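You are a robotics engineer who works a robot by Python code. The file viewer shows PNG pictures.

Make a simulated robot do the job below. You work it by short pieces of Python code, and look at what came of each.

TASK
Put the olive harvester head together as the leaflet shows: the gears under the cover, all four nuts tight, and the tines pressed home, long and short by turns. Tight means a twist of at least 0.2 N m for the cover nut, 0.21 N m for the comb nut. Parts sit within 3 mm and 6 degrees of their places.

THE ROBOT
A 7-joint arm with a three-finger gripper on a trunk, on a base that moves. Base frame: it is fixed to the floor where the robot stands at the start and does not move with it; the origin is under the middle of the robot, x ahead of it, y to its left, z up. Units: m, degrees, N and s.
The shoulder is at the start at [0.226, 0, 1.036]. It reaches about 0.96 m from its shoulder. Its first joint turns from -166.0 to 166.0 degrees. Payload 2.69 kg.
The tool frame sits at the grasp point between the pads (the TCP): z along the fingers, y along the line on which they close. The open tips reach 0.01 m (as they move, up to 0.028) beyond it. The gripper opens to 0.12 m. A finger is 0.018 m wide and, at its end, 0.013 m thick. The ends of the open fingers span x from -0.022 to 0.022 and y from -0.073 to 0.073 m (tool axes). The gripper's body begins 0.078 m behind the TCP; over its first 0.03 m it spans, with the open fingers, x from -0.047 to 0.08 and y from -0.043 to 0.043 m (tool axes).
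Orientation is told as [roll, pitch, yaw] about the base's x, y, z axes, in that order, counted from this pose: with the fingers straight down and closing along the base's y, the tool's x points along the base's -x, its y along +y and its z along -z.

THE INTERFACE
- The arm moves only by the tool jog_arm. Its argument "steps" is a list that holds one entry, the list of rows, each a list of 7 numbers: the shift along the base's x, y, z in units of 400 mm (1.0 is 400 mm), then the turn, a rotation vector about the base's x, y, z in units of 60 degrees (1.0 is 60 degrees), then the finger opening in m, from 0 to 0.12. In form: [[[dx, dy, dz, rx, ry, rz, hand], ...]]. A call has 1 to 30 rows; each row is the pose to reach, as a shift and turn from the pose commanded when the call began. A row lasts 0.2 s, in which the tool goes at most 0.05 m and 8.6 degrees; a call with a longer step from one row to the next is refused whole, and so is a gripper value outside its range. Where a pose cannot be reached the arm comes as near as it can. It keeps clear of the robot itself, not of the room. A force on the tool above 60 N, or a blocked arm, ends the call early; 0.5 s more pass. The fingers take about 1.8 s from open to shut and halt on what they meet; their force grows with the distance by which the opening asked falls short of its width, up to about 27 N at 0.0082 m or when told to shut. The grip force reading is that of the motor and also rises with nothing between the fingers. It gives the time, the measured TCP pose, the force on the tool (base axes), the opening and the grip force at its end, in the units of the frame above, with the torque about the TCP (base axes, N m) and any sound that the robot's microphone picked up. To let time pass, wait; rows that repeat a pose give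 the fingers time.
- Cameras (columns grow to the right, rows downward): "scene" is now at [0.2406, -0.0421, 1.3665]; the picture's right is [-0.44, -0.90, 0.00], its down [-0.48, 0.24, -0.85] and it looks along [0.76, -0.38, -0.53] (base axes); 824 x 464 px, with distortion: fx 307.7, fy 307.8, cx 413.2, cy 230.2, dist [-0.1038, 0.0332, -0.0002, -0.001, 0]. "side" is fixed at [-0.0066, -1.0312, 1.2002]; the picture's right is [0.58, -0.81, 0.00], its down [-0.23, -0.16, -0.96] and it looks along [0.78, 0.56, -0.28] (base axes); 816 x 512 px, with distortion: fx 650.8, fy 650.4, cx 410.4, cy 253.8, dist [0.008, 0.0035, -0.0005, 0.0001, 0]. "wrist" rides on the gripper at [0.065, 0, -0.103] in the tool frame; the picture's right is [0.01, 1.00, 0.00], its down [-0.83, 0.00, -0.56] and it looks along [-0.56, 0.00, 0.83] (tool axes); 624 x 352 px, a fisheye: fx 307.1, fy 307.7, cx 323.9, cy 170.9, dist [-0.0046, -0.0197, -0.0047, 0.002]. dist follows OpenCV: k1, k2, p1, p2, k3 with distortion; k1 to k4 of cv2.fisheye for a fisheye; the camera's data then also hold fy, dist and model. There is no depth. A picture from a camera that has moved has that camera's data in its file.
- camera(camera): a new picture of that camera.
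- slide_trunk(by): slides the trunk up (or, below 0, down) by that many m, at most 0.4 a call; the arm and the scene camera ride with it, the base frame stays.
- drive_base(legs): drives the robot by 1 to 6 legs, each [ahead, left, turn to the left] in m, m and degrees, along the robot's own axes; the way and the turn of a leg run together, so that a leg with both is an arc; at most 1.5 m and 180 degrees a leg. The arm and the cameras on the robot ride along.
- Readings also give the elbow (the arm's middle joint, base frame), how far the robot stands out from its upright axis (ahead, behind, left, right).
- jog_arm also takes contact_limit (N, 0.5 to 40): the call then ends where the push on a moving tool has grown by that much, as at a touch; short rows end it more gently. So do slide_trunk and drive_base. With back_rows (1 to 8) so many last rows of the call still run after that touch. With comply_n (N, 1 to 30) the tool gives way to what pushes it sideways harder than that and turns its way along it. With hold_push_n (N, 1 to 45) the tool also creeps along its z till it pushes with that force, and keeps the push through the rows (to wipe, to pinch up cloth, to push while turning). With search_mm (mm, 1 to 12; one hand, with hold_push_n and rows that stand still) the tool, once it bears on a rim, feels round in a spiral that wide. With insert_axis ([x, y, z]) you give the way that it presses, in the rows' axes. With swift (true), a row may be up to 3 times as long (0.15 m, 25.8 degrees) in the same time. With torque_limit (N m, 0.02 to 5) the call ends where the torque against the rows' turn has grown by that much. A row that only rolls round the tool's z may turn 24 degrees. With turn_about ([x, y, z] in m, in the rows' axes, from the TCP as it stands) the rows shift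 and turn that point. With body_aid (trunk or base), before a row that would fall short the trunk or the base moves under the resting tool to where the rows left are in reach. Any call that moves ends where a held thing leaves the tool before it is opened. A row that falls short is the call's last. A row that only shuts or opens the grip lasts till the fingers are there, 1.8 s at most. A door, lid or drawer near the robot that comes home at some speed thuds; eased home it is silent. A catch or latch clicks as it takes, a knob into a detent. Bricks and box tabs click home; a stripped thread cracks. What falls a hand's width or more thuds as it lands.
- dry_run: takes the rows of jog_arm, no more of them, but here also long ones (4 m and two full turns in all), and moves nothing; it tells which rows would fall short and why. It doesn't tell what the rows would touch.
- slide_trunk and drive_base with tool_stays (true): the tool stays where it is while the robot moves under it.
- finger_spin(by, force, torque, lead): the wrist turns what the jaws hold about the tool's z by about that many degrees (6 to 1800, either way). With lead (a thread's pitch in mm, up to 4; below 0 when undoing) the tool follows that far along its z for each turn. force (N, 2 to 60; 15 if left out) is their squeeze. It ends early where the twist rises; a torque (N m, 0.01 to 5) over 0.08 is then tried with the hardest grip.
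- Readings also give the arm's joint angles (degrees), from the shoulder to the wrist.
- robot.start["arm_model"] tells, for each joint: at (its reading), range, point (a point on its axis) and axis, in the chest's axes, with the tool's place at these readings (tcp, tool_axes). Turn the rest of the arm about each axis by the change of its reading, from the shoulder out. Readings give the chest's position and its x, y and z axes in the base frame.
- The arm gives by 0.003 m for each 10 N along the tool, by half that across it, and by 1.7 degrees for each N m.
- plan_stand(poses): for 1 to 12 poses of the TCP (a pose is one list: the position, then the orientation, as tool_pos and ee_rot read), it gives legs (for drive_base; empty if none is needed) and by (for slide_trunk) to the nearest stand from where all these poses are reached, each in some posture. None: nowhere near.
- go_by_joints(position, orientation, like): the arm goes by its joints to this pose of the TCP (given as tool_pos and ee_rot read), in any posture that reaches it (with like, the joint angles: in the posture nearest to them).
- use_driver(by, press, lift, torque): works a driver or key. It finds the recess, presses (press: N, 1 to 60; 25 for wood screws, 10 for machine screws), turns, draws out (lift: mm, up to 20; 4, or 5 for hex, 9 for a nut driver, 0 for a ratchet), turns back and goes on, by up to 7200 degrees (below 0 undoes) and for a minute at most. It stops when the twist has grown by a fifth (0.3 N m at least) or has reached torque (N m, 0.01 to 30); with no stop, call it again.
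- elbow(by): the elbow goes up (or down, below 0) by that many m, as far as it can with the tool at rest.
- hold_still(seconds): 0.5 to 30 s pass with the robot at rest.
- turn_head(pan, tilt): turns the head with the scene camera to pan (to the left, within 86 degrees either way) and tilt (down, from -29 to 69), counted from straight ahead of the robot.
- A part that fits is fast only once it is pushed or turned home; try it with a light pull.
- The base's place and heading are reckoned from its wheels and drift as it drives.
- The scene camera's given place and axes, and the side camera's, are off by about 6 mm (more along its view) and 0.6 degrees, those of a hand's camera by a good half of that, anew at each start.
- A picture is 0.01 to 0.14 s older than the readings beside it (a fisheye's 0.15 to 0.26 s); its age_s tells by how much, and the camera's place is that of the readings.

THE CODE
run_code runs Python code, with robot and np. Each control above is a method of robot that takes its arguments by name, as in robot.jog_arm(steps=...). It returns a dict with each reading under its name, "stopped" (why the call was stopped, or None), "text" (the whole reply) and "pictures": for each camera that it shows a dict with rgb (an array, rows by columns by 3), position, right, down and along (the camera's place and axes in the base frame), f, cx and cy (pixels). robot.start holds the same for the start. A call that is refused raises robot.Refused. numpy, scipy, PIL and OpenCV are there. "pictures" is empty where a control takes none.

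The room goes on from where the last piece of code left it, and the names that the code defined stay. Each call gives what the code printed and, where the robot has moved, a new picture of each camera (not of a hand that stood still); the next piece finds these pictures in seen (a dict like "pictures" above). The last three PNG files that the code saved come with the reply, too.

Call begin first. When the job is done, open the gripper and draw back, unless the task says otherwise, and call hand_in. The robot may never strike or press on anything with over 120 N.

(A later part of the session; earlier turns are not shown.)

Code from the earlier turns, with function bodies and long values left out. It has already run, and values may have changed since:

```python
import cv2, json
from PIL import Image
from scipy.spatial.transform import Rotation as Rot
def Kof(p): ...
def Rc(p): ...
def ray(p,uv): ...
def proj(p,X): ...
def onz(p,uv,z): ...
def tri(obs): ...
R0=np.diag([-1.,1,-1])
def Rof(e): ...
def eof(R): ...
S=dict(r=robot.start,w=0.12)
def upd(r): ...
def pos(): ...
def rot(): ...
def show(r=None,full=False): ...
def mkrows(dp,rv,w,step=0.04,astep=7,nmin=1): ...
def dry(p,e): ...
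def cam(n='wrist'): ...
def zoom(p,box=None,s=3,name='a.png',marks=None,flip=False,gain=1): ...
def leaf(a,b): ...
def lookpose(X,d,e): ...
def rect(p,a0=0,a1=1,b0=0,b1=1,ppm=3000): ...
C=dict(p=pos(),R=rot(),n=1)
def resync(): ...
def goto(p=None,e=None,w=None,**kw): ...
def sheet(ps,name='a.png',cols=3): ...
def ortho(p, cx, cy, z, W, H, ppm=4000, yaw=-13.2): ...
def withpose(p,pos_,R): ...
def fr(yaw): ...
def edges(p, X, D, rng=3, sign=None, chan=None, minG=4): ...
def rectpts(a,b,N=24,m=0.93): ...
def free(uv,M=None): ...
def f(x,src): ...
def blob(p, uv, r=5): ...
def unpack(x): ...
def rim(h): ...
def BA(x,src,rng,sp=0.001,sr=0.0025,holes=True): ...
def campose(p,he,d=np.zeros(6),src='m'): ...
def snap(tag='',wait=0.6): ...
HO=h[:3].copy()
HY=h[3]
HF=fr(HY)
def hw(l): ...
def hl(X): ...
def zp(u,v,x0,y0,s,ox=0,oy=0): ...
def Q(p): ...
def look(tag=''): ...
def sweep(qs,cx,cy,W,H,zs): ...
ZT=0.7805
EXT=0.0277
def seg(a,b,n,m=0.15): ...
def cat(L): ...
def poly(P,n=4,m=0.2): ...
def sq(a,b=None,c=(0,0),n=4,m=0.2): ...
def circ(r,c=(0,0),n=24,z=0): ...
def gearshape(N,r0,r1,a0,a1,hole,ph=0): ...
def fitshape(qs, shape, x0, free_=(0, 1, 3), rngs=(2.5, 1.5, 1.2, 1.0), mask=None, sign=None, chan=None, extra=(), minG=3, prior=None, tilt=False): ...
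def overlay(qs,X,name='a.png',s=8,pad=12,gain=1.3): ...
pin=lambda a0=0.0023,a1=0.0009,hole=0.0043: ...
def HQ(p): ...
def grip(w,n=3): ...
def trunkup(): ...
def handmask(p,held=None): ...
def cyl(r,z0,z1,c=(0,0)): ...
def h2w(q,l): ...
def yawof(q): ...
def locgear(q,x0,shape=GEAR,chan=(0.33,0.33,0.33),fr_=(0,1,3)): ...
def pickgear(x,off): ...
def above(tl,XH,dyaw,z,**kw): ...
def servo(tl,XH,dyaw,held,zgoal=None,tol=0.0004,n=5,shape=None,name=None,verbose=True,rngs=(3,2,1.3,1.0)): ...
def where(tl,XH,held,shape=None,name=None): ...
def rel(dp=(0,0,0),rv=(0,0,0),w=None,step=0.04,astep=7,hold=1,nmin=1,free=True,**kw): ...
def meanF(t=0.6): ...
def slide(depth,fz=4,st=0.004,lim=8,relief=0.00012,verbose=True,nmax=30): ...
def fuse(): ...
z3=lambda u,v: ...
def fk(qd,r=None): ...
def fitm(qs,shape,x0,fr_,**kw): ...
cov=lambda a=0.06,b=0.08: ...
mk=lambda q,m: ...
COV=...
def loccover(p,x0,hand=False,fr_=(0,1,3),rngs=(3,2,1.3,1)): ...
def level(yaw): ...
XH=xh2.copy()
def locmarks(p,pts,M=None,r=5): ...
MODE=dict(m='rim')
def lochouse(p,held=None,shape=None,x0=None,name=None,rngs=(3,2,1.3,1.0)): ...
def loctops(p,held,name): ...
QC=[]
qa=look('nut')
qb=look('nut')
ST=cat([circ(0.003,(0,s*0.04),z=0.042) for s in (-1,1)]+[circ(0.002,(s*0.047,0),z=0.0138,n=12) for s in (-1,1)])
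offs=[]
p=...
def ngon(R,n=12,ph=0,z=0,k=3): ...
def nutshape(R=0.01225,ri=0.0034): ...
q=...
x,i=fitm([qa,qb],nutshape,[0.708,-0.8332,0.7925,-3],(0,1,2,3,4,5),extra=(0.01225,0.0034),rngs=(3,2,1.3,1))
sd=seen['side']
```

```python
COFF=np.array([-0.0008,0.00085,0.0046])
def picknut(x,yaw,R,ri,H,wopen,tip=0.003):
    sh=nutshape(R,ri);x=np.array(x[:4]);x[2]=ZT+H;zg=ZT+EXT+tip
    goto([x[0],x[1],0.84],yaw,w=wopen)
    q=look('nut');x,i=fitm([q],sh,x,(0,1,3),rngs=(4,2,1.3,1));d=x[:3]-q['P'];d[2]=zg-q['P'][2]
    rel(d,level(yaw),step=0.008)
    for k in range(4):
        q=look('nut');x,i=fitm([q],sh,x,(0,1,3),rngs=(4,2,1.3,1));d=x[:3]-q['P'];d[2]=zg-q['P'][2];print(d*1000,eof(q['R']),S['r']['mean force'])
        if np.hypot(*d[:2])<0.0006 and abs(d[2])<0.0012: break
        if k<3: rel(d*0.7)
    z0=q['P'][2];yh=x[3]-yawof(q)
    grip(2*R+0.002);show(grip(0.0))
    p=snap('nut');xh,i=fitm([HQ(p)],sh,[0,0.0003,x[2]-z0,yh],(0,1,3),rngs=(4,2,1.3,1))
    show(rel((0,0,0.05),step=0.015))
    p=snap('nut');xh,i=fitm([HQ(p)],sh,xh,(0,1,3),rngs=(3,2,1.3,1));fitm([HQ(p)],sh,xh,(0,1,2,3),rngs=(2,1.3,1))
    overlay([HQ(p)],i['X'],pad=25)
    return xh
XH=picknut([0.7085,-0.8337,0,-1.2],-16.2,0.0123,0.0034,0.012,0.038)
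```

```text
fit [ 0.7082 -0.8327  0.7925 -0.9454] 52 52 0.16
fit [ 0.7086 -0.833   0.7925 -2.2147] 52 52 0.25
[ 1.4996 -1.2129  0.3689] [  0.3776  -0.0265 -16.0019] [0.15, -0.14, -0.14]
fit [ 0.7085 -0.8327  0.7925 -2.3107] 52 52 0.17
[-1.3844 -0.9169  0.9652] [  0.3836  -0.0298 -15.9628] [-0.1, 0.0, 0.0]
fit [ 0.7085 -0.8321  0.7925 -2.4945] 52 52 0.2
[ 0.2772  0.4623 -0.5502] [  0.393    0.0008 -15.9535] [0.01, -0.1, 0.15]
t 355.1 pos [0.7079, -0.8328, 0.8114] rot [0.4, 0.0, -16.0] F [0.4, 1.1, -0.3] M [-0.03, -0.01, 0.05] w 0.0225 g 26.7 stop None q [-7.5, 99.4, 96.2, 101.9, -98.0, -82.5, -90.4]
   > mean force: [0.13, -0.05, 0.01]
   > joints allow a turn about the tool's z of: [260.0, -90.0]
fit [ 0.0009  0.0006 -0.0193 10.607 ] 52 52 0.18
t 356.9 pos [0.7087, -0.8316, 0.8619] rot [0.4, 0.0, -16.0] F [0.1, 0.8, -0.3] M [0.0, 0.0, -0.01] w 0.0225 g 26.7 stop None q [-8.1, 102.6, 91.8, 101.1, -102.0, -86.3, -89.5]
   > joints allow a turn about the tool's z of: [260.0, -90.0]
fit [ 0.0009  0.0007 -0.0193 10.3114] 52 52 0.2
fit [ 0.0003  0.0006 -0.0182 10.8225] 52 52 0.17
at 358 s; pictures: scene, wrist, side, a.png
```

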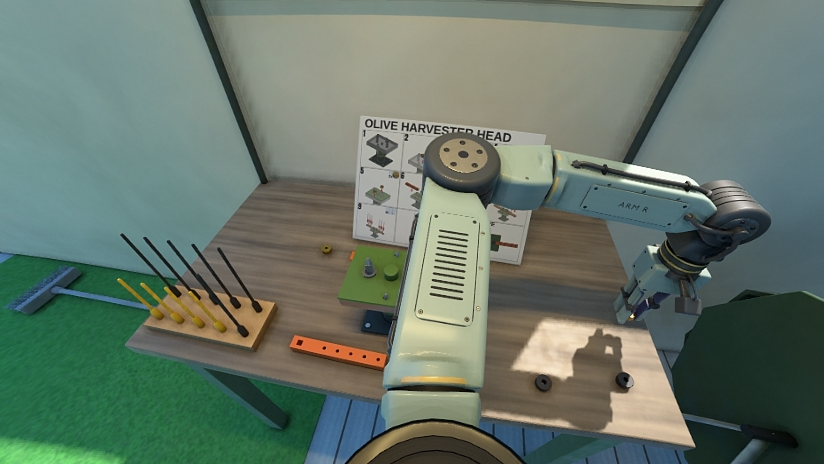

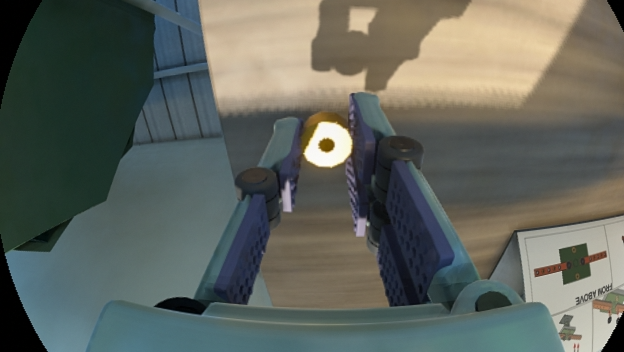

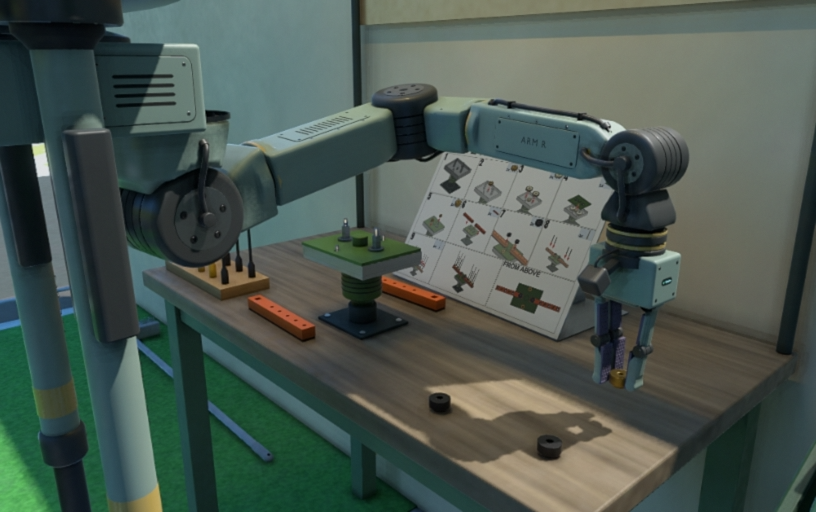

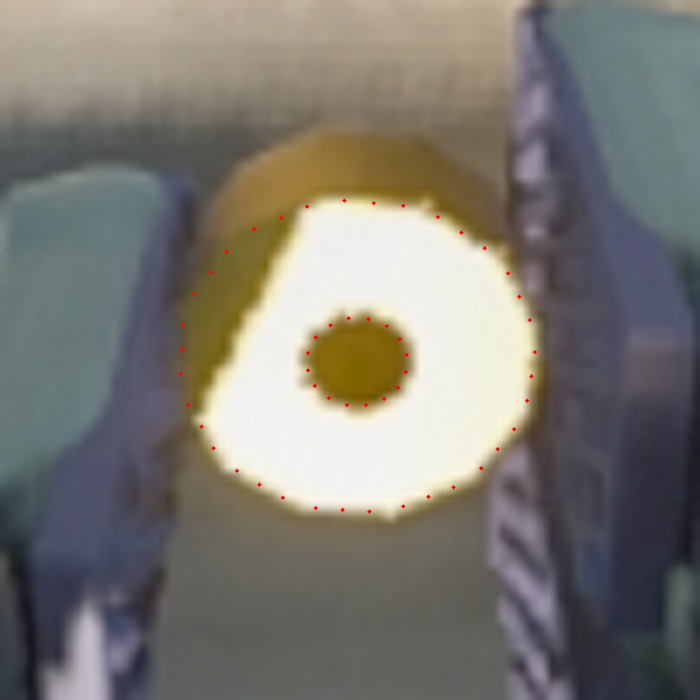

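```python
C['n']=2
def fuse():
    d=pos()-C['p']
    if np.linalg.norm(d)>0.004:
        upd(robot.hold_still(seconds=0.6)); d=pos()-C['p']
    rv=Rot.from_matrix(rot()@C['R'].T).as_rotvec()
    if np.linalg.norm(d)>0.005 or np.linalg.norm(rv)>0.03:
        print('!! off by',d,np.degrees(rv)); resync(); return
    C['n']=min(C['n']+1,12)
    C['R']=Rot.from_rotvec(rv/C['n']).as_matrix()@C['R']
def level(yaw): return Rot.from_matrix(Rof([0,0,yaw])@C['R'].T).as_rotvec(degrees=True)
OCC=[]   # world hulls that hide parts of the cover
def locbycover(p,held,name):
    q=Q(p);M=handmask(p,held)
    for P in OCC+[cyl(0.014,0.004,0.02)@HF.T+HO]+[cyl(0.0075,0.008,0.043,(0,s*0.04))@HF.T+HO for s in (-1,1)]:
        uv=proj(q,P);cv2.fillConvexPoly(M,cv2.convexHull(np.round(uv).astype(np.int32)),1)
    x,i=fitshape([q],COV,np.r_[HO+HF@COFF,HY],(0,1,2,3),rngs=(3,2,1.3,1),mask=lambda q,m:free(m,M))
    x[:3]-=fr(x[3])@COFF
    if name:
        qq=dict(q);qq['rgb']=(q['rgb']*(1-0.3*M[...,None])).astype(np.uint8);zoom(qq,None,3,name,marks=proj(q,np.r_[i['X'],ST[0]@fr(x[3]).T+x[:3]]),gain=1.3)
    return x,i,q
MODE.update(m='f',f=locbycover)
XH=np.array([0.0007,0.00065,-0.019,0])
show(goto([0.70,-0.7,1.0],10));trunkup()
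show(above((-0.047,0),XH,105,0.99))
held=[cyl(0.013,-0.032,-0.019)]
p,x,q=servo((-0.047,0),XH,None,held,zgoal=0.0138+0.012+0.004,name='a.png',tol=0.0004);show();print(eof(q['R']),eof(C['R']))
```

```text
t 359.1 pos [0.7024, -0.7018, 1.002] rot [-0.1, 0.0, 9.5] F [0.4, -0.3, -0.5] M [0.03, -0.01, -0.03] w 0.0225 g 26.9 stop None q [-30.2, 111.3, 71.5, 114.7, -117.2, -96.7, -112.4]
   > joints allow a turn about the tool's z of: [290.0, -60.0]
t 362.1 pos [0.7318, -0.3735, 0.993] rot [0.1, -0.3, 92.5] F [0.2, -0.2, 0.1] M [0.01, -0.02, 0.0] w 0.0225 g 26.9 stop None q [-91.3, 106.8, 62.5, 131.0, -120.9, -98.5, -151.8]
   > joints allow a turn about the tool's z of: [330.0, -20.0]
0 err [ -0.2    1.25 -35.52] 0 house [0.2 0.1 1.5] 107 0.19
1 err [ 0.01 -0.68  0.58] 0 house [-0.1  0.1 -0.2] 104 0.18
2 err [-0.96  0.41  0.58] 0 house [-0.1  0.5  0.3] 103 0.16
3 err [-0.05 -0.63  0.82] 0 house [ 0.2 -0.5  0.8] 103 0.16
4 err [-0.03 -0.64  0.82] 0 house [ 0.2 -0.5  0.8] 102 0.17
t 367.7 pos [0.7311, -0.3729, 0.956] rot [0.1, -0.3, 92.4] F [0.1, 0.3, -1.0] M [-0.01, 0.03, 0.02] w 0.0225 g 27.4 stop None q [-91.6, 104.3, 67.1, 134.2, -116.2, -96.0, -152.4]
   > mean force: [0.04, -0.07, -0.72]
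[ 0.096  -0.37   92.3812] [ 0.0625 -0.1875 92.42  ]
at 368 s; pictures: scene, wrist, side, a.png
```

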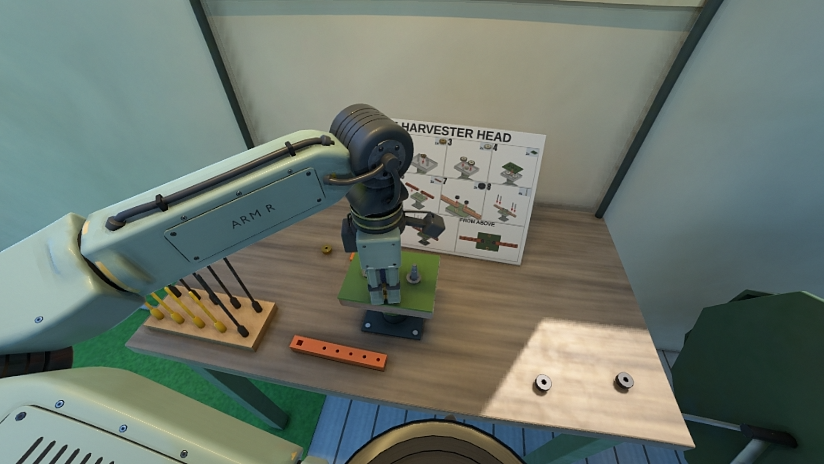

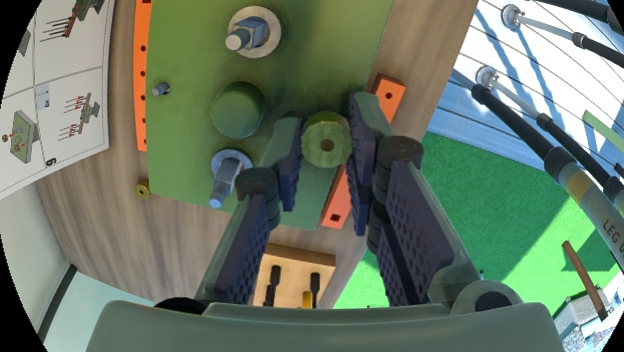

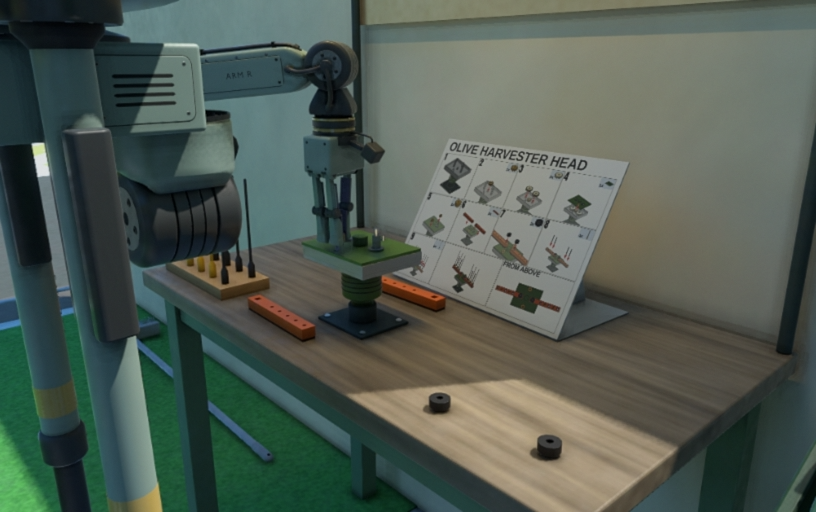

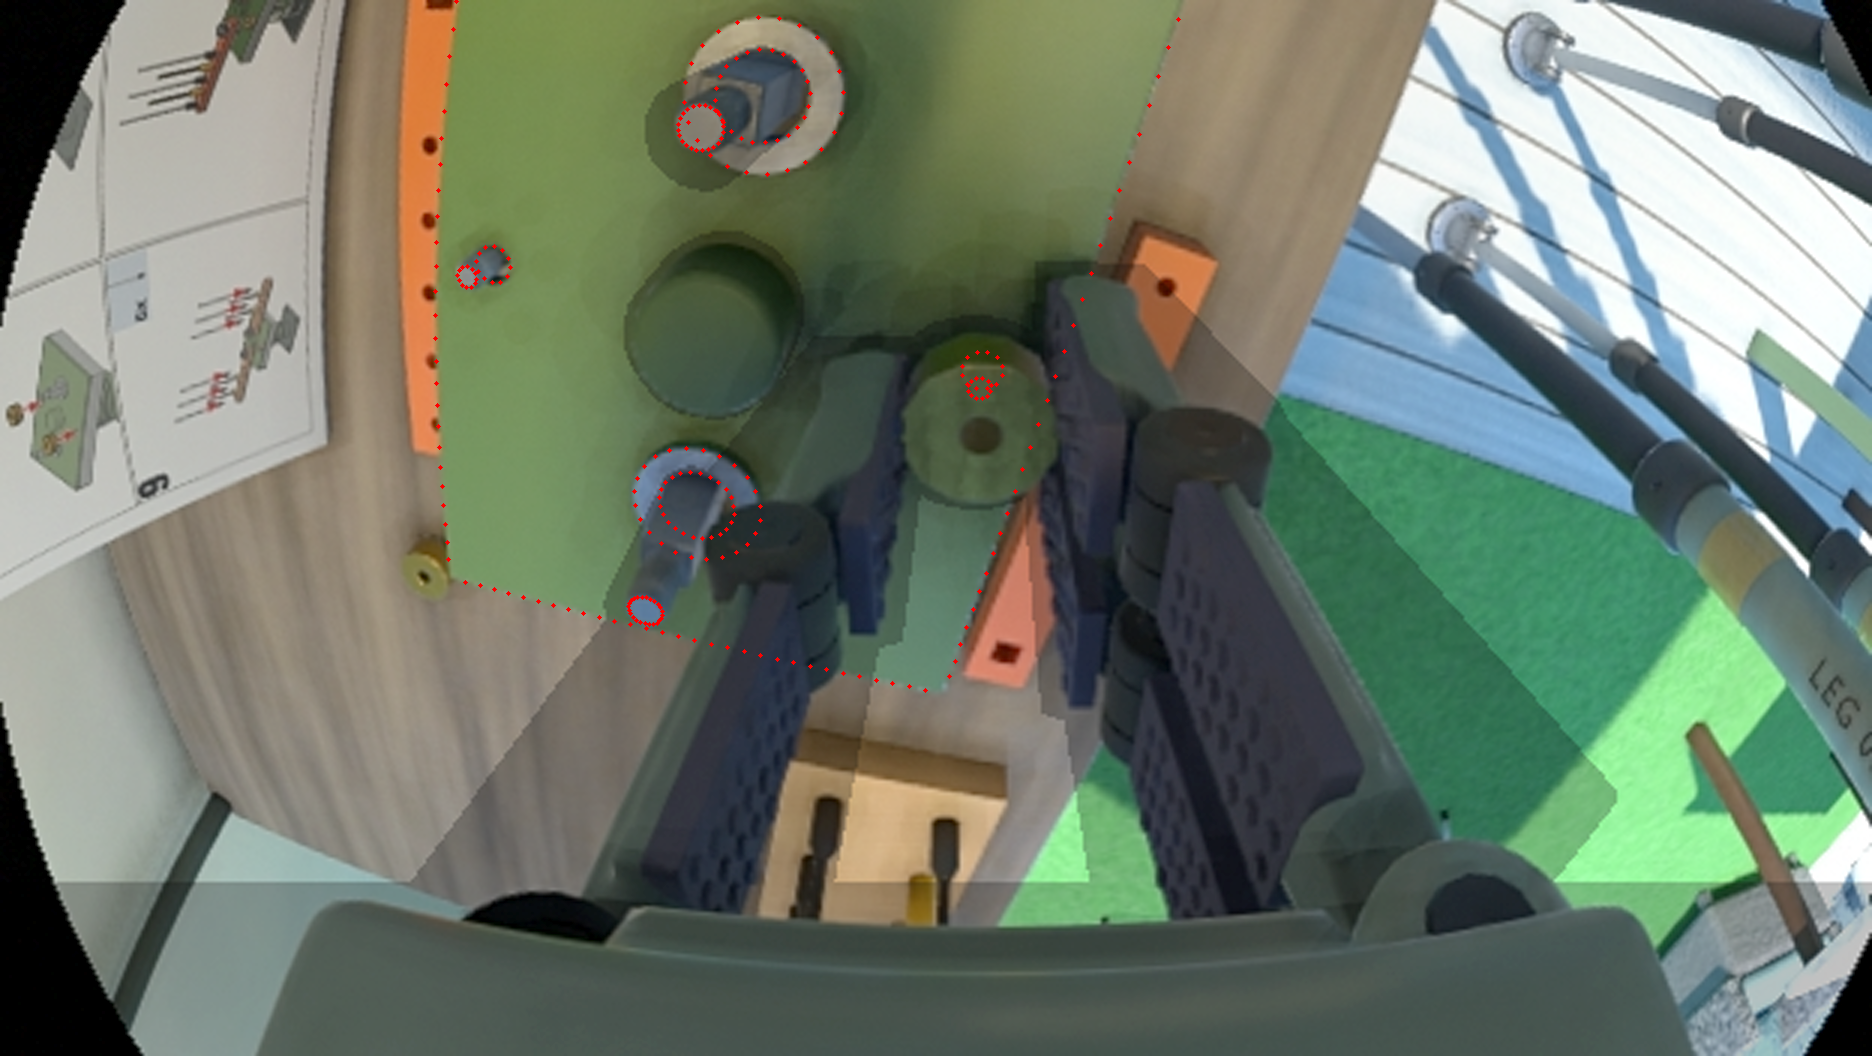

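```python
rel((0,-0.0003,0),free=False)
slide(0.012,fz=2.5,st=0.002,lim=6)
where((-0.047,0),XH,held,name='a.png');show()
```

```text
z 0.9561 F [ 0.08 -0.02 -0.38] M [0.0, 0.0, 0.01]  []
z 0.954 F [1.12 0.26 0.93] M [0.04, -0.03, -0.02]  []
z 0.9512 F [3.58 0.33 3.65] M [0.0, -0.11, 0.02]  []
held point from target (housing frame, mm) [-0.69  0.7  24.  ] yaw 104.99 105 0.18
t 373.9 pos [0.7295, -0.3711, 0.9511] rot [0.0, -0.3, 92.3] F [3.3, -0.1, 0.3] M [0.02, -0.14, 0.0] w 0.0225 g 27.4 stop None q [-91.8, 103.9, 67.6, 134.9, -115.4, -95.5, -152.6]
   > mean force: [3.82, 0.27, 0.54]
at 374 s; pictures: scene, wrist, side, a.png
```

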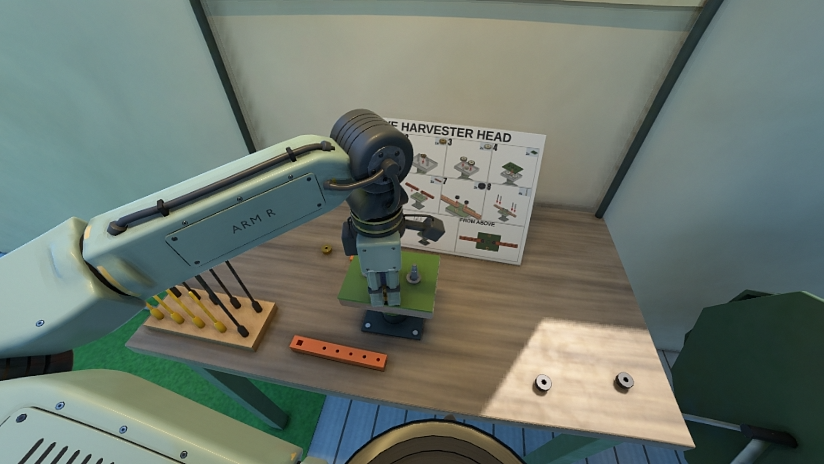

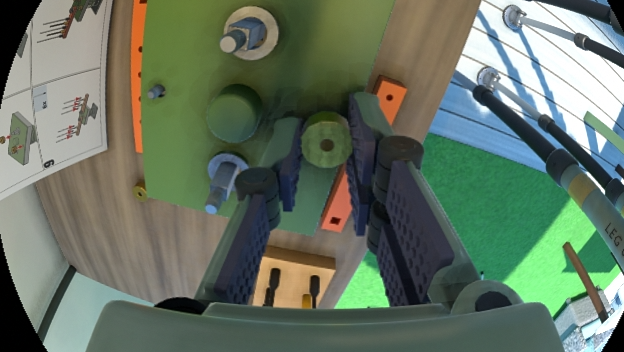

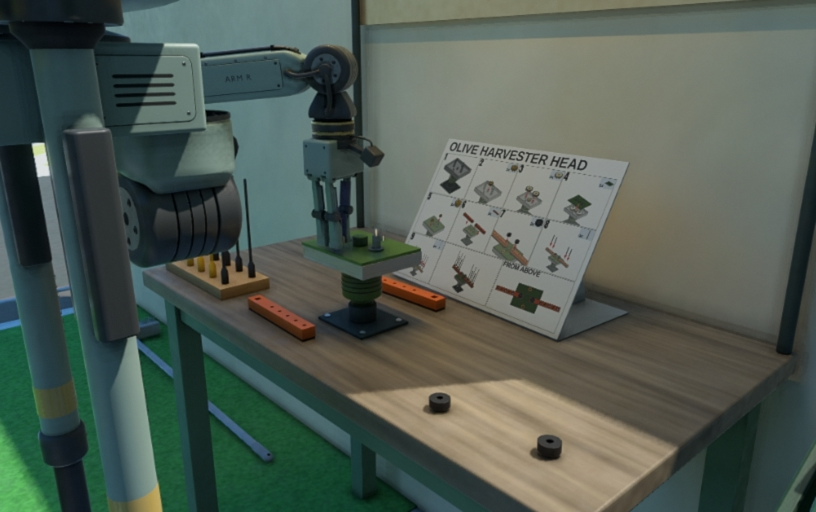

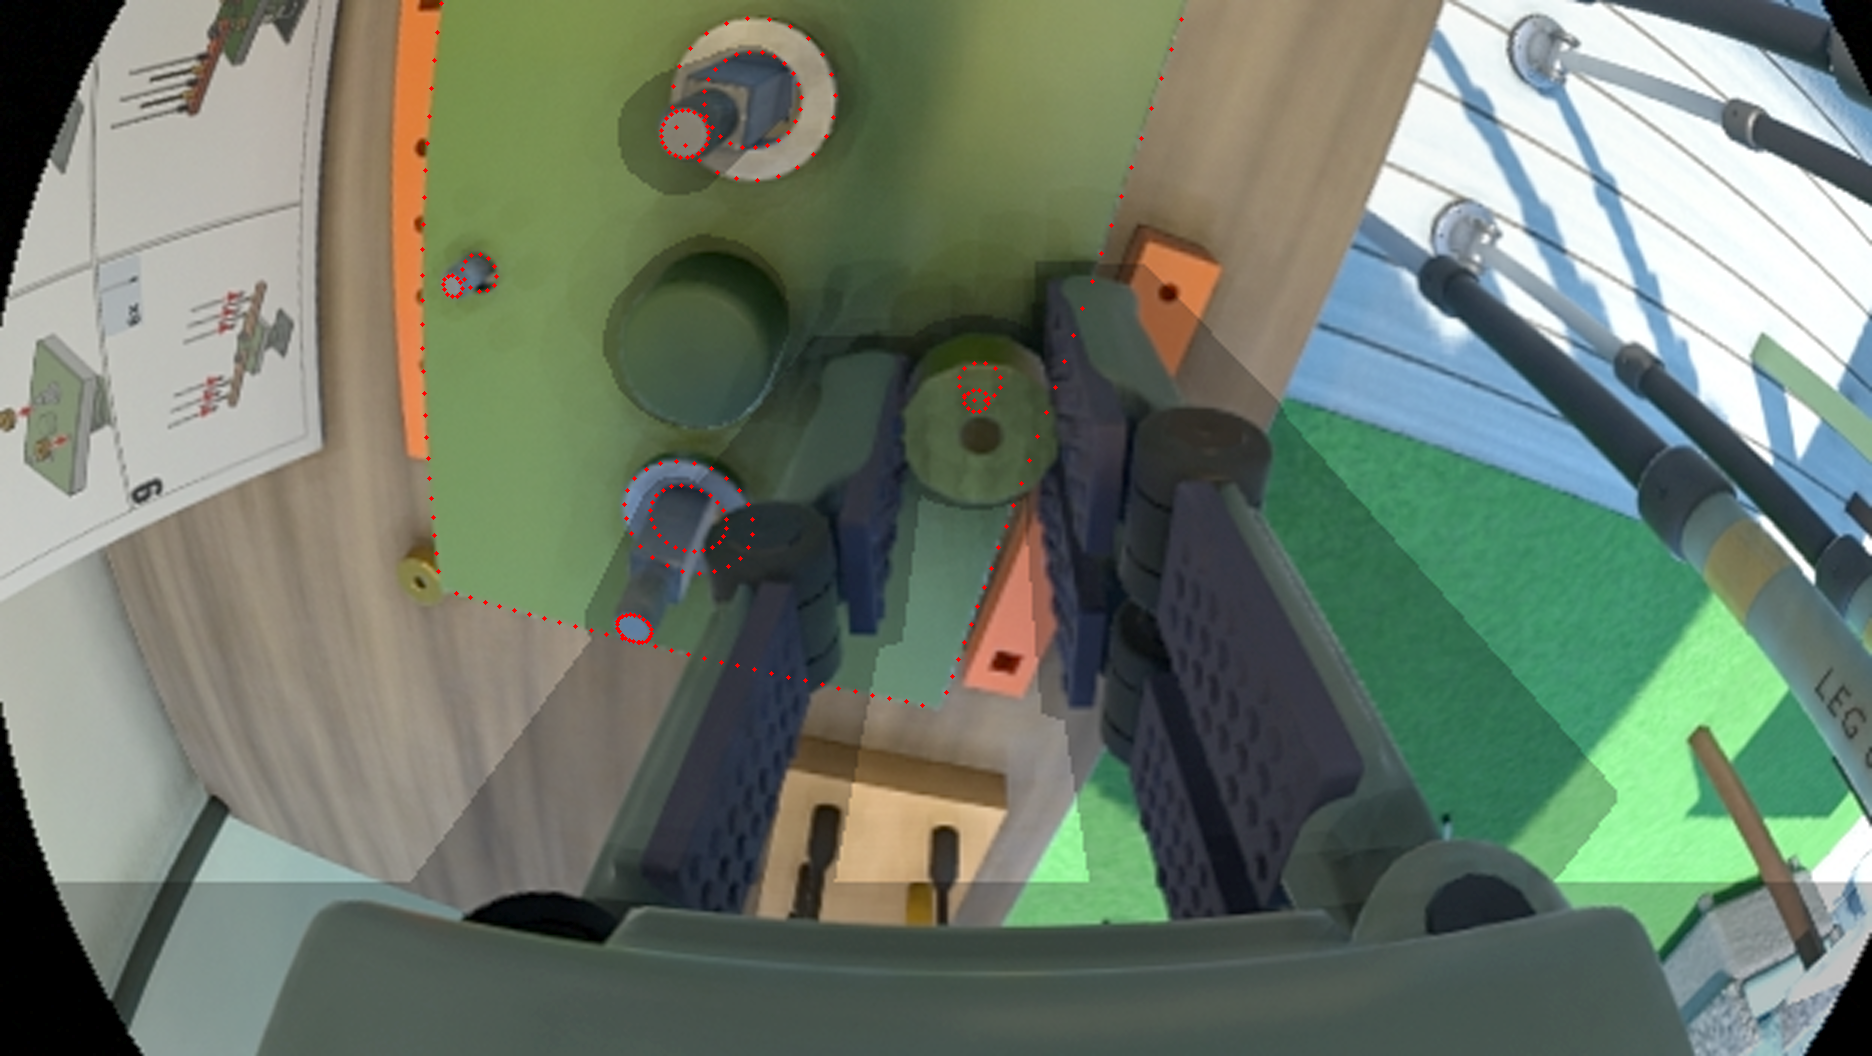

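```python
slide(0.008,fz=3,st=0.001,lim=6)
where((-0.047,0),XH,held);show()
```

```text
z 0.9502 F [ 0.94  0.55 -0.96] M [0.02, -0.06, -0.02]  []
z 0.9491 F [2.01 0.38 0.32] M [0.02, -0.01, -0.01]  []
z 0.9491 F [1.04 2.88 2.77] M [0.0, 0.03, 0.02]  []
z 0.9491 F [1.42 2.59 3.03] M [0.08, 0.04, 0.02]  []
held point from target (housing frame, mm) [-0.    0.95 21.73] yaw 105.06 103 0.14
t 381.1 pos [0.7303, -0.371, 0.9491] rot [0.3, -0.5, 92.5] F [0.8, 3.3, 2.9] M [0.04, 0.09, -0.01] w 0.0225 g 26.7 stop None q [-91.5, 103.9, 68.2, 134.7, -115.2, -95.6, -152.6]
   > mean force: [1.18, 2.84, 2.87]
at 381 s; pictures: scene, wrist, side
```

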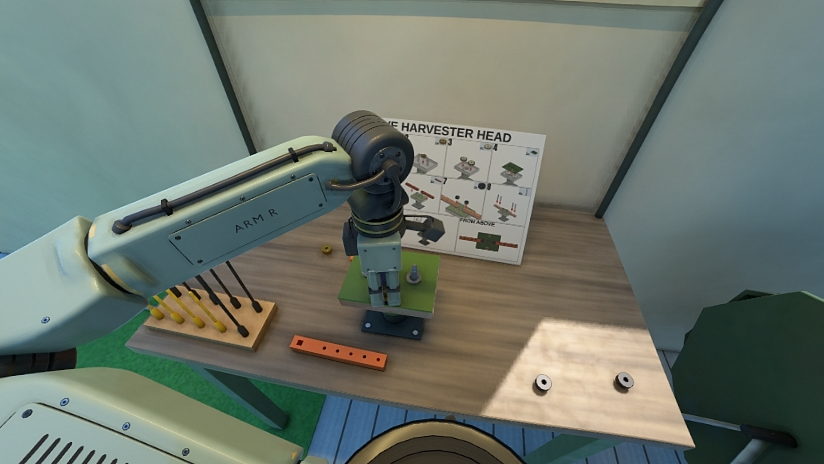

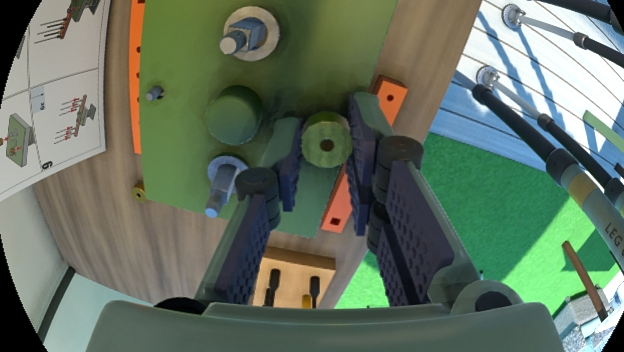

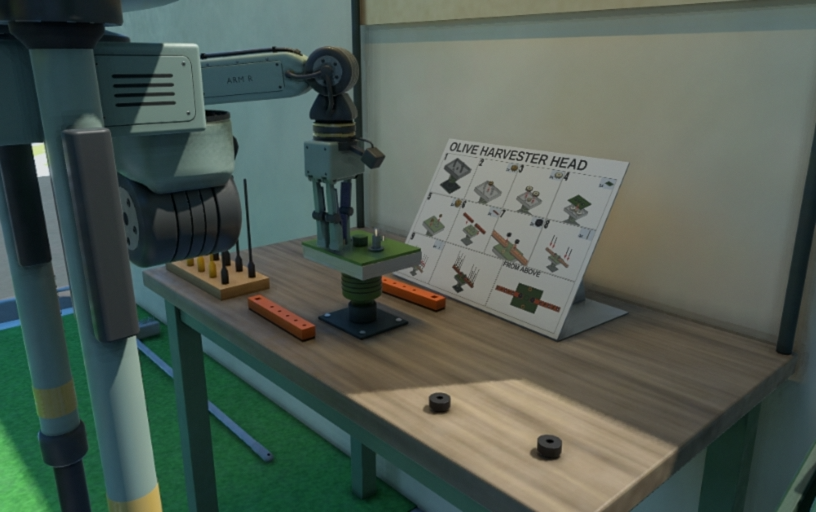

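```python
def extra(r): 
    known={'t','tool_pos','ee_rot','contact_force','moment','width','grasp_force','joint angles','elbow','trunk travel left (down, up)','robot x, y, heading','stands out','chest position','chest axes','head pan, tilt','mean force',"joints allow a turn about the tool's z of"}
    return [l for l in r['text'].split('\n') if l.split(':')[0] not in known and l.strip()]
def turn(ang,c=(0,0),dz=0,lat=(0,0),astep=8,tl=None,w=None,hold=1,**kw):
    # turn by ang (deg, + = anticlockwise from above) about hand point c, sinking by dz
    if w is None: w=S['w']
    S['w']=w
    n=int(np.ceil(abs(ang)/astep));cw=C['R']@R0@np.array([c[0],c[1],0]);cw[2]=0
    rows=[]
    for i in range(1,n+1):
        a=ang*i/n;d=cw-fr(a)@cw+np.array([lat[0],lat[1],-dz])*i/n
        rows.append([float(v) for v in list(d/0.4)+[0,0,a/60,w]])
    rows+=[rows[-1]]*hold
    if tl: kw['torque_limit']=tl
    y0=eof(C['R'])[2]
    r=upd(robot.jog_arm(steps=[rows],**kw))
    fdone=1.0
    if r['stopped']:
        a=(r['ee_rot'][2]-y0+180-ang/2)%360-180+ang/2;fdone=a/ang
    a=ang*fdone
    C['p']=C['p']+cw-fr(a)@cw+np.array([lat[0],lat[1],-dz])*fdone;C['R']=fr(a)@C['R']
    return r
def st(tag=''):
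    r=S['r'];print(tag,'z',r['tool_pos'][2],'yaw',r['ee_rot'][2],'F',r.get('mean force',r['contact_force']),'M',r['moment'],'w',r['width'],'g',r['grasp_force'],extra(r))
F=meanF()
for k in range(4):
    r=turn(-32,XH[:2],dz=0.0001+np.clip((3-F[2])*0.0002,-0.0005,0.0005),lat=np.where(abs(F[:2])>1,F[:2],0)*0.00012,tl=0.15);print(extra(r))
    F=meanF();st()
    if r['stopped']: break
where((-0.047,0),XH,held,name='a.png')
```

```text
[]
 z 0.9489 yaw 60.6 F [2.67, -0.58, 2.03] M [0.02, 0.03, -0.01] w 0.0225 g 26.9 []
[]
 z 0.9473 yaw 28.6 F [3.13, -0.18, 5.34] M [0.07, 0.02, 0.05] w 0.0225 g 27.3 []
[]
 z 0.9472 yaw -3.5 F [-0.83, 0.09, 5.14] M [0.0, 0.05, 0.02] w 0.0225 g 27.1 []
[]
 z 0.9491 yaw -35.5 F [0.39, -2.95, 5.23] M [-0.01, -0.04, -0.03] w 0.0225 g 26.9 []
held point from target (housing frame, mm) [ 0.45 -0.41 21.21] yaw -22.86 79 0.13
at 389 s; pictures: scene, wrist, side, a.png
```

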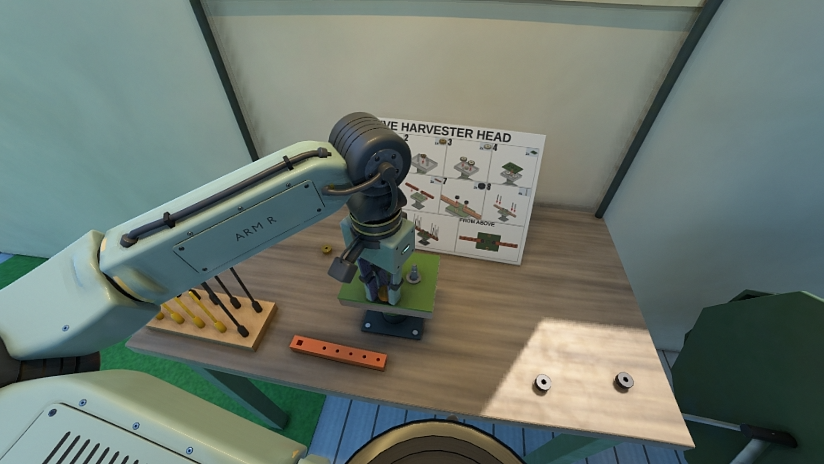

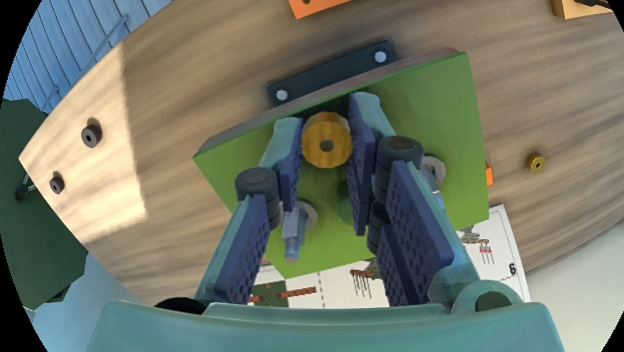

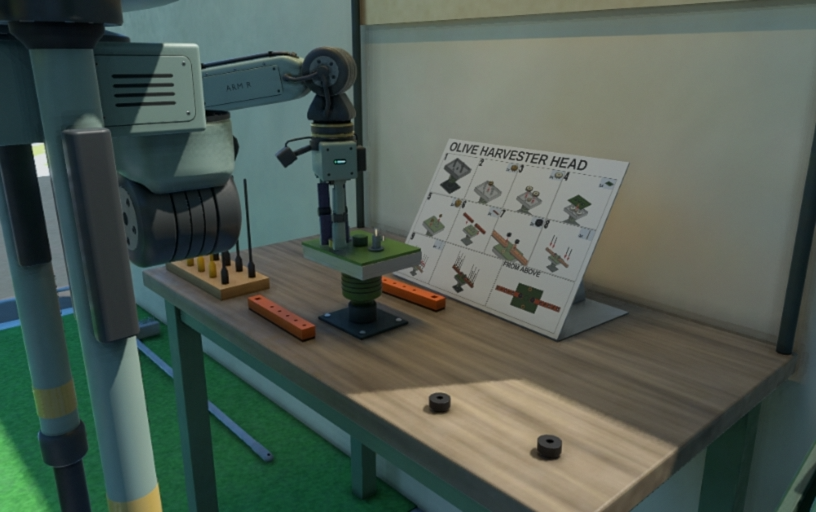

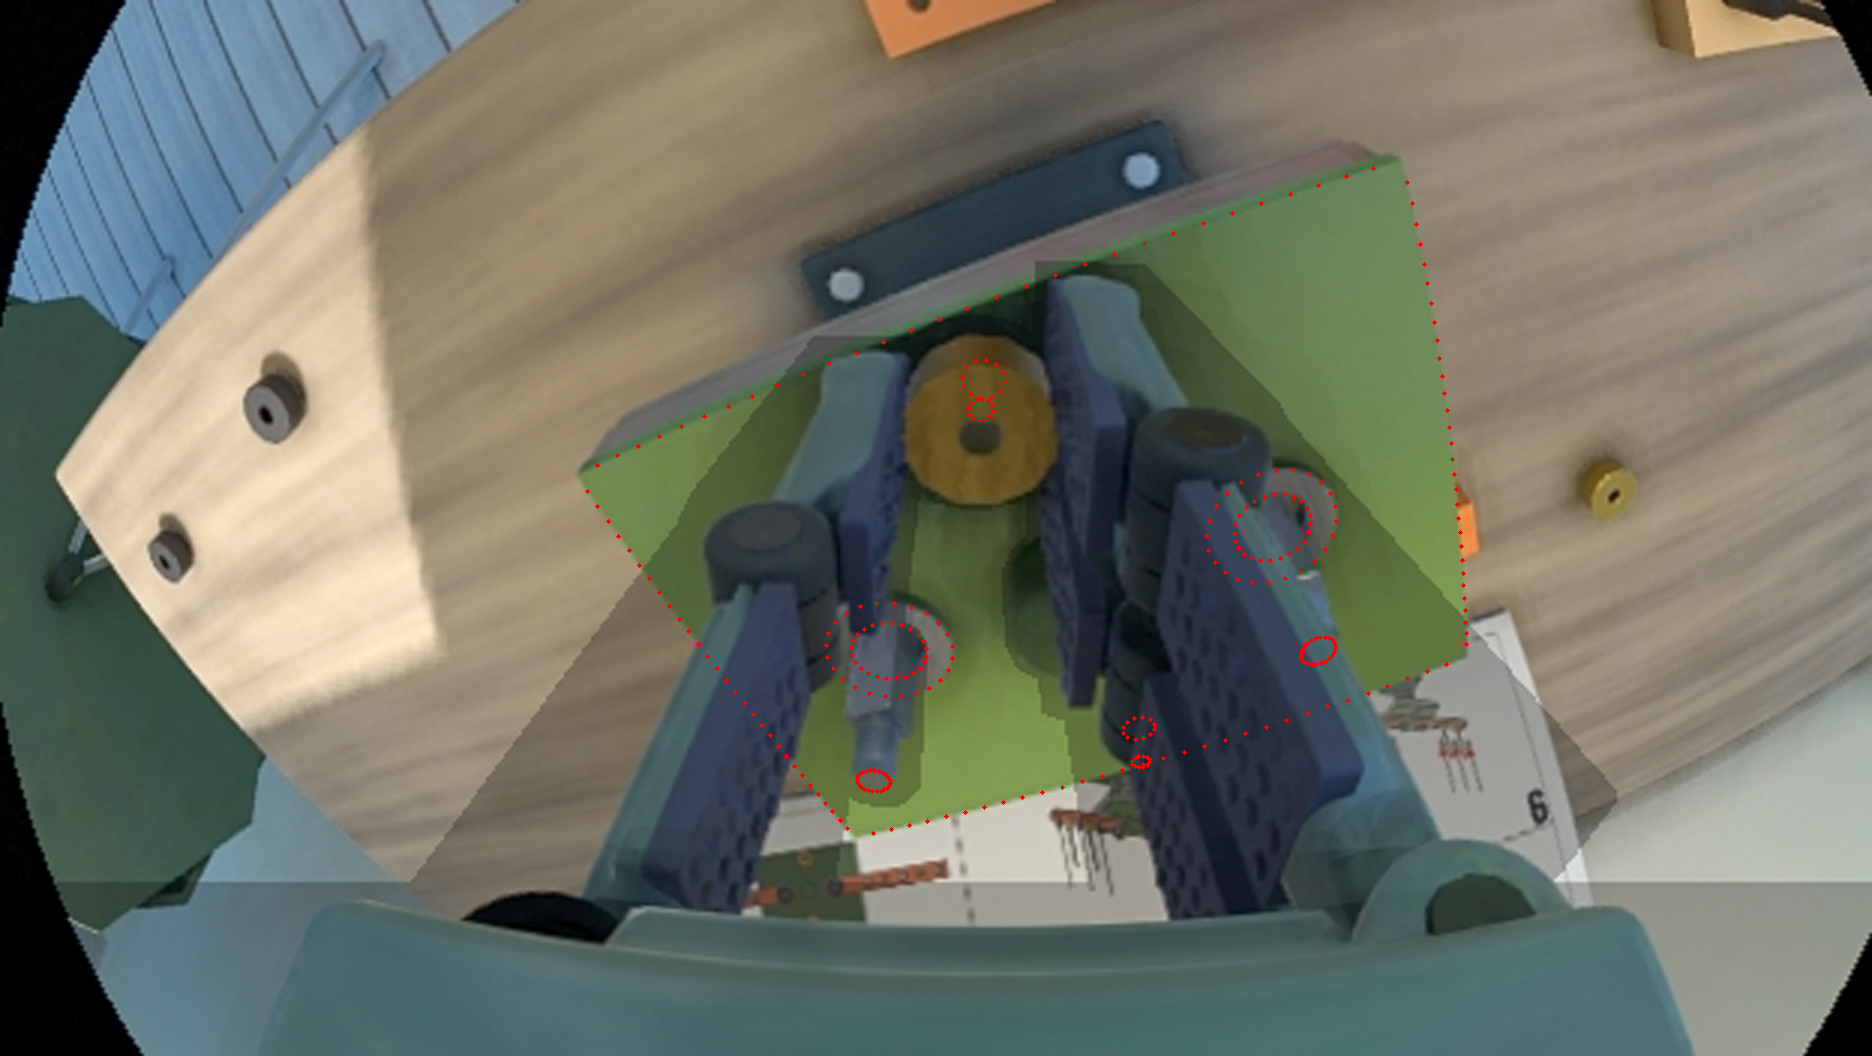

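```python
def nutz(p,tl,R,ri,z0):
    x,i,q=lochouse(p,[cyl(R+0.001,-0.032,-0.016)]);c=x[:3]+fr(x[3])@[tl[0],tl[1],z0]
    X,D=circ(ri,n=16);sh=cat([circ(R*0.983,n=36),(X,-D)]);M=handmask(p)
    y,j=fitshape([q],sh,np.r_[c,0],(2,),rngs=(3,2,1.3,1),mask=lambda q,m:free(m,M))
    return y[2]-x[2],x,q,j
def stroke(tl,y0,ang,R,ri,z0,tlim=0.12,arcs=2,pitch=0.001,wopen=0.033,zh=-0.019,name=None):
    F=meanF()
    rel((0,0,np.clip(F[2]*0.0003,-0.001,0.002)),free=False,hold=0)
    grip(wopen,1)
    turn((y0-eof(C['R'])[2]+20)%360-20,(0,0.0006),astep=20 if False else 8)
    for k in range(3):
        p=snap('nut');z,x,q,j=nutz(p,tl,R,ri,z0)
        e=x[:3]+fr(x[3])@[tl[0],tl[1],z]-h2w(q,[0,0.0006,zh])
        if (np.hypot(*e[:2])<0.0007 and abs(e[2])<0.001) or k==2: break
        rel(e*0.7,free=False)
    if name: overlay([q],j['X'],name,pad=25)
    print('nut top',round(z*1000,2),j['med'],'err',(e*1000).round(2))
    grip(0.0,2);F=meanF();st(' grip')
    for k in range(arcs):
        r=turn(-ang/arcs,(0,0.0006),dz=pitch*ang/arcs/360+np.clip((1.0-F[2])*0.0002,-0.0006,0.0006),lat=np.where(abs(F[:2])>1,F[:2],0)*0.00012,tl=tlim)
        ex=extra(r);M=r['moment'];F=meanF();st(' turn')
        if ex: print(ex,M)
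        if r['stopped']: break
    return z,r
z=0.0212
for k in range(3):
    z,r=stroke((-0.047,0),95,128,0.0123,0.0034,z,name='a.png')
    if r['stopped']: break
```

```text
nut top 23.39 0.31 err [-0.11 -0.18  0.72]
 grip z 0.9509 yaw 95.0 F [-0.5, -0.22, 0.19] M [-0.01, 0.02, 0.05] w 0.0219 g 26.9 []
 turn z 0.9508 yaw 31.1 F [0.0, 0.34, 0.28] M [0.01, -0.05, 0.0] w 0.0219 g 27.0 []
 turn z 0.9504 yaw -32.8 F [0.05, 3.13, 5.44] M [-0.01, 0.06, 0.05] w 0.0219 g 26.3 []
nut top 23.1 0.33 err [-0.09 -0.07 -0.02]
 grip z 0.9506 yaw 94.8 F [-1.94, -0.2, 0.33] M [0.03, 0.06, 0.02] w 0.0225 g 26.5 []
 turn z 0.9509 yaw 30.9 F [-3.67, 0.84, 2.62] M [-0.07, 0.05, 0.08] w 0.0225 g 26.8 []
 turn z 0.9508 yaw -33.2 F [2.96, 2.24, 0.0] M [0.04, -0.02, 0.0] w 0.0225 g 26.8 []
nut top 22.83 0.3 err [ 0.16 -0.47  0.82]
 grip z 0.9489 yaw 94.8 F [1.82, 0.43, -0.32] M [0.0, -0.02, -0.06] w 0.0225 g 26.7 []
 turn z 0.9495 yaw 30.6 F [3.12, -0.3, 0.13] M [0.04, -0.02, -0.03] w 0.0225 g 26.5 []
 turn z 0.9493 yaw -33.4 F [-0.68, -3.62, -0.05] M [-0.04, -0.03, 0.01] w 0.0225 g 27.1 []
at 430 s; pictures: scene, wrist, side, a.png
```

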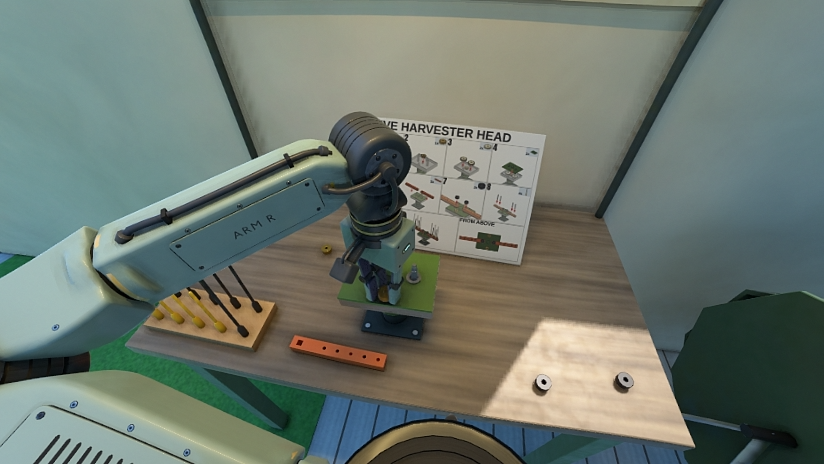

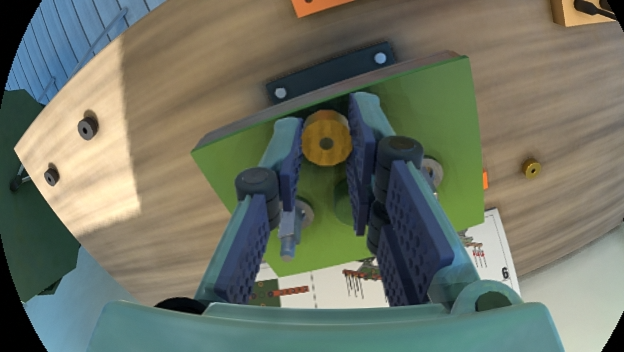

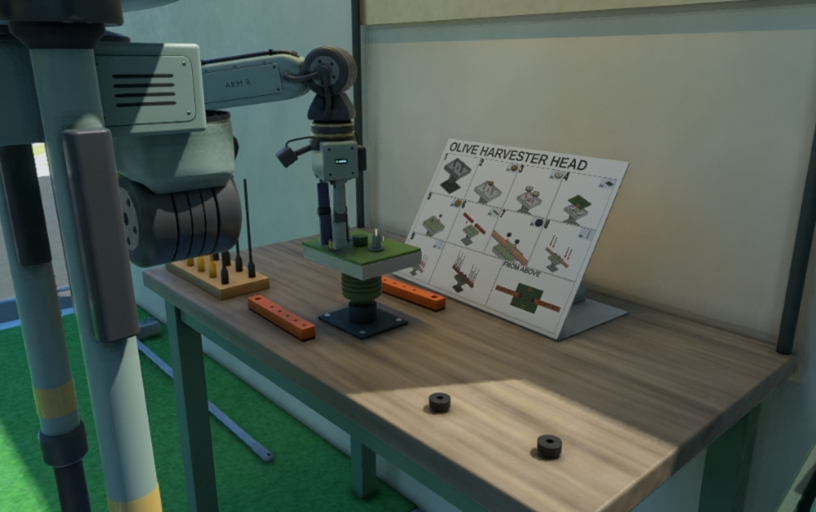

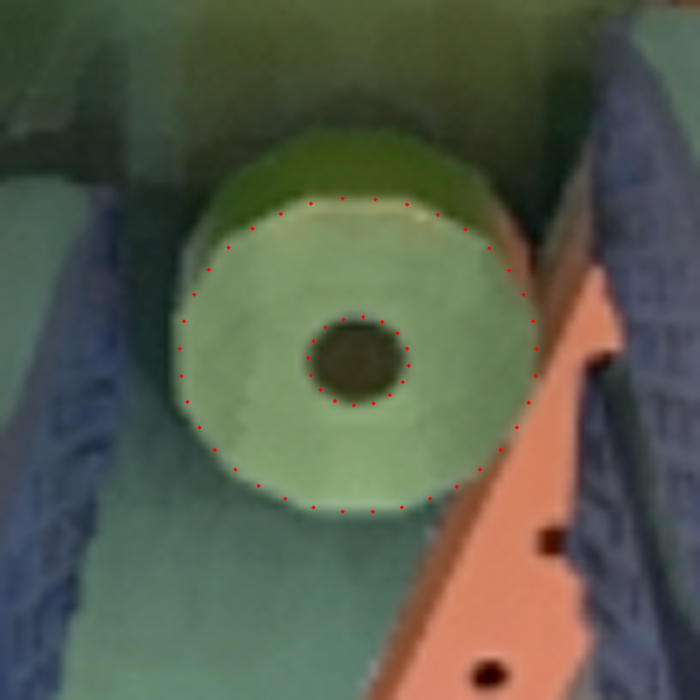

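```python
import io,contextlib
def quiet(f,*a,**k):
    b=io.StringIO()
    with contextlib.redirect_stdout(b): out=f(*a,**k)
    return out,b.getvalue()
for k in range(14):
    (z,r),txt=quiet(stroke,(-0.047,0),95,128,0.0123,0.0034,z,name='a.png')
    L=txt.split('\n');print(k,L[0],'|',L[-2] if not r['stopped'] else txt)
    if r['stopped']: break
```

```text
0 nut top 22.16 0.27 err [0.12 0.36 1.  ] |  turn z 0.9479 yaw -33.2 F [-2.91, 2.78, -0.14] M [0.05, 0.05, 0.04] w 0.0222 g 26.9 []
1 nut top 22.07 0.37 err [-0.27 -0.42  0.64] |  turn z 0.9473 yaw -33.2 F [-3.08, 0.28, -0.12] M [0.02, -0.02, 0.02] w 0.0224 g 27.0 []
2 nut top 21.48 0.28 err [-0.47  0.45  0.77] |  turn z 0.9481 yaw -33.0 F [-3.7, 0.2, 0.09] M [0.01, 0.09, 0.02] w 0.0229 g 27.0 []
3 nut top 21.3 0.33 err [-0.03 -0.13  0.6 ] |  turn z 0.9466 yaw -33.4 F [-0.25, 0.19, 5.87] M [0.04, -0.01, 0.04] w 0.0226 g 26.6 []
4 nut top 20.97 0.29 err [-0.57 -0.15 -0.41] |  turn z 0.9484 yaw -32.9 F [3.06, -0.42, -0.13] M [0.03, -0.06, 0.0] w 0.0223 g 27.3 []
5 nut top 20.67 0.31 err [ 0.25  0.17 -0.05] |  turn z 0.9472 yaw -32.9 F [2.87, 2.75, 2.35] M [0.03, 0.0, 0.0] w 0.0224 g 27.0 []
6 nut top 20.05 0.38 err [0.62 0.29 0.06] |  turn z 0.9472 yaw -33.1 F [-3.3, 3.47, -0.01] M [0.05, 0.05, 0.08] w 0.0224 g 26.3 []
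7 nut top 19.86 0.41 err [-0.31 -0.2  -0.21] | nut top 19.86 0.41 err [-0.31 -0.2  -0.21]
 grip z 0.9478 yaw 95.1 F [0.93, 0.16, 0.18] M [0.04, 0.01, 0.0] w 0.0224 g 26.7 []
 turn z 0.9477 yaw 74.1 F [0.36, -0.15, -0.11] M [-0.04, -0.02, -0.04] w 0.0224 g 27.2 []
['stopped in row 4: the torque grew by the amount asked; the commanded pose is now the measured one'] [0.0, 0.01, -0.04]
at 537 s; pictures: scene, wrist, side, a.png
```

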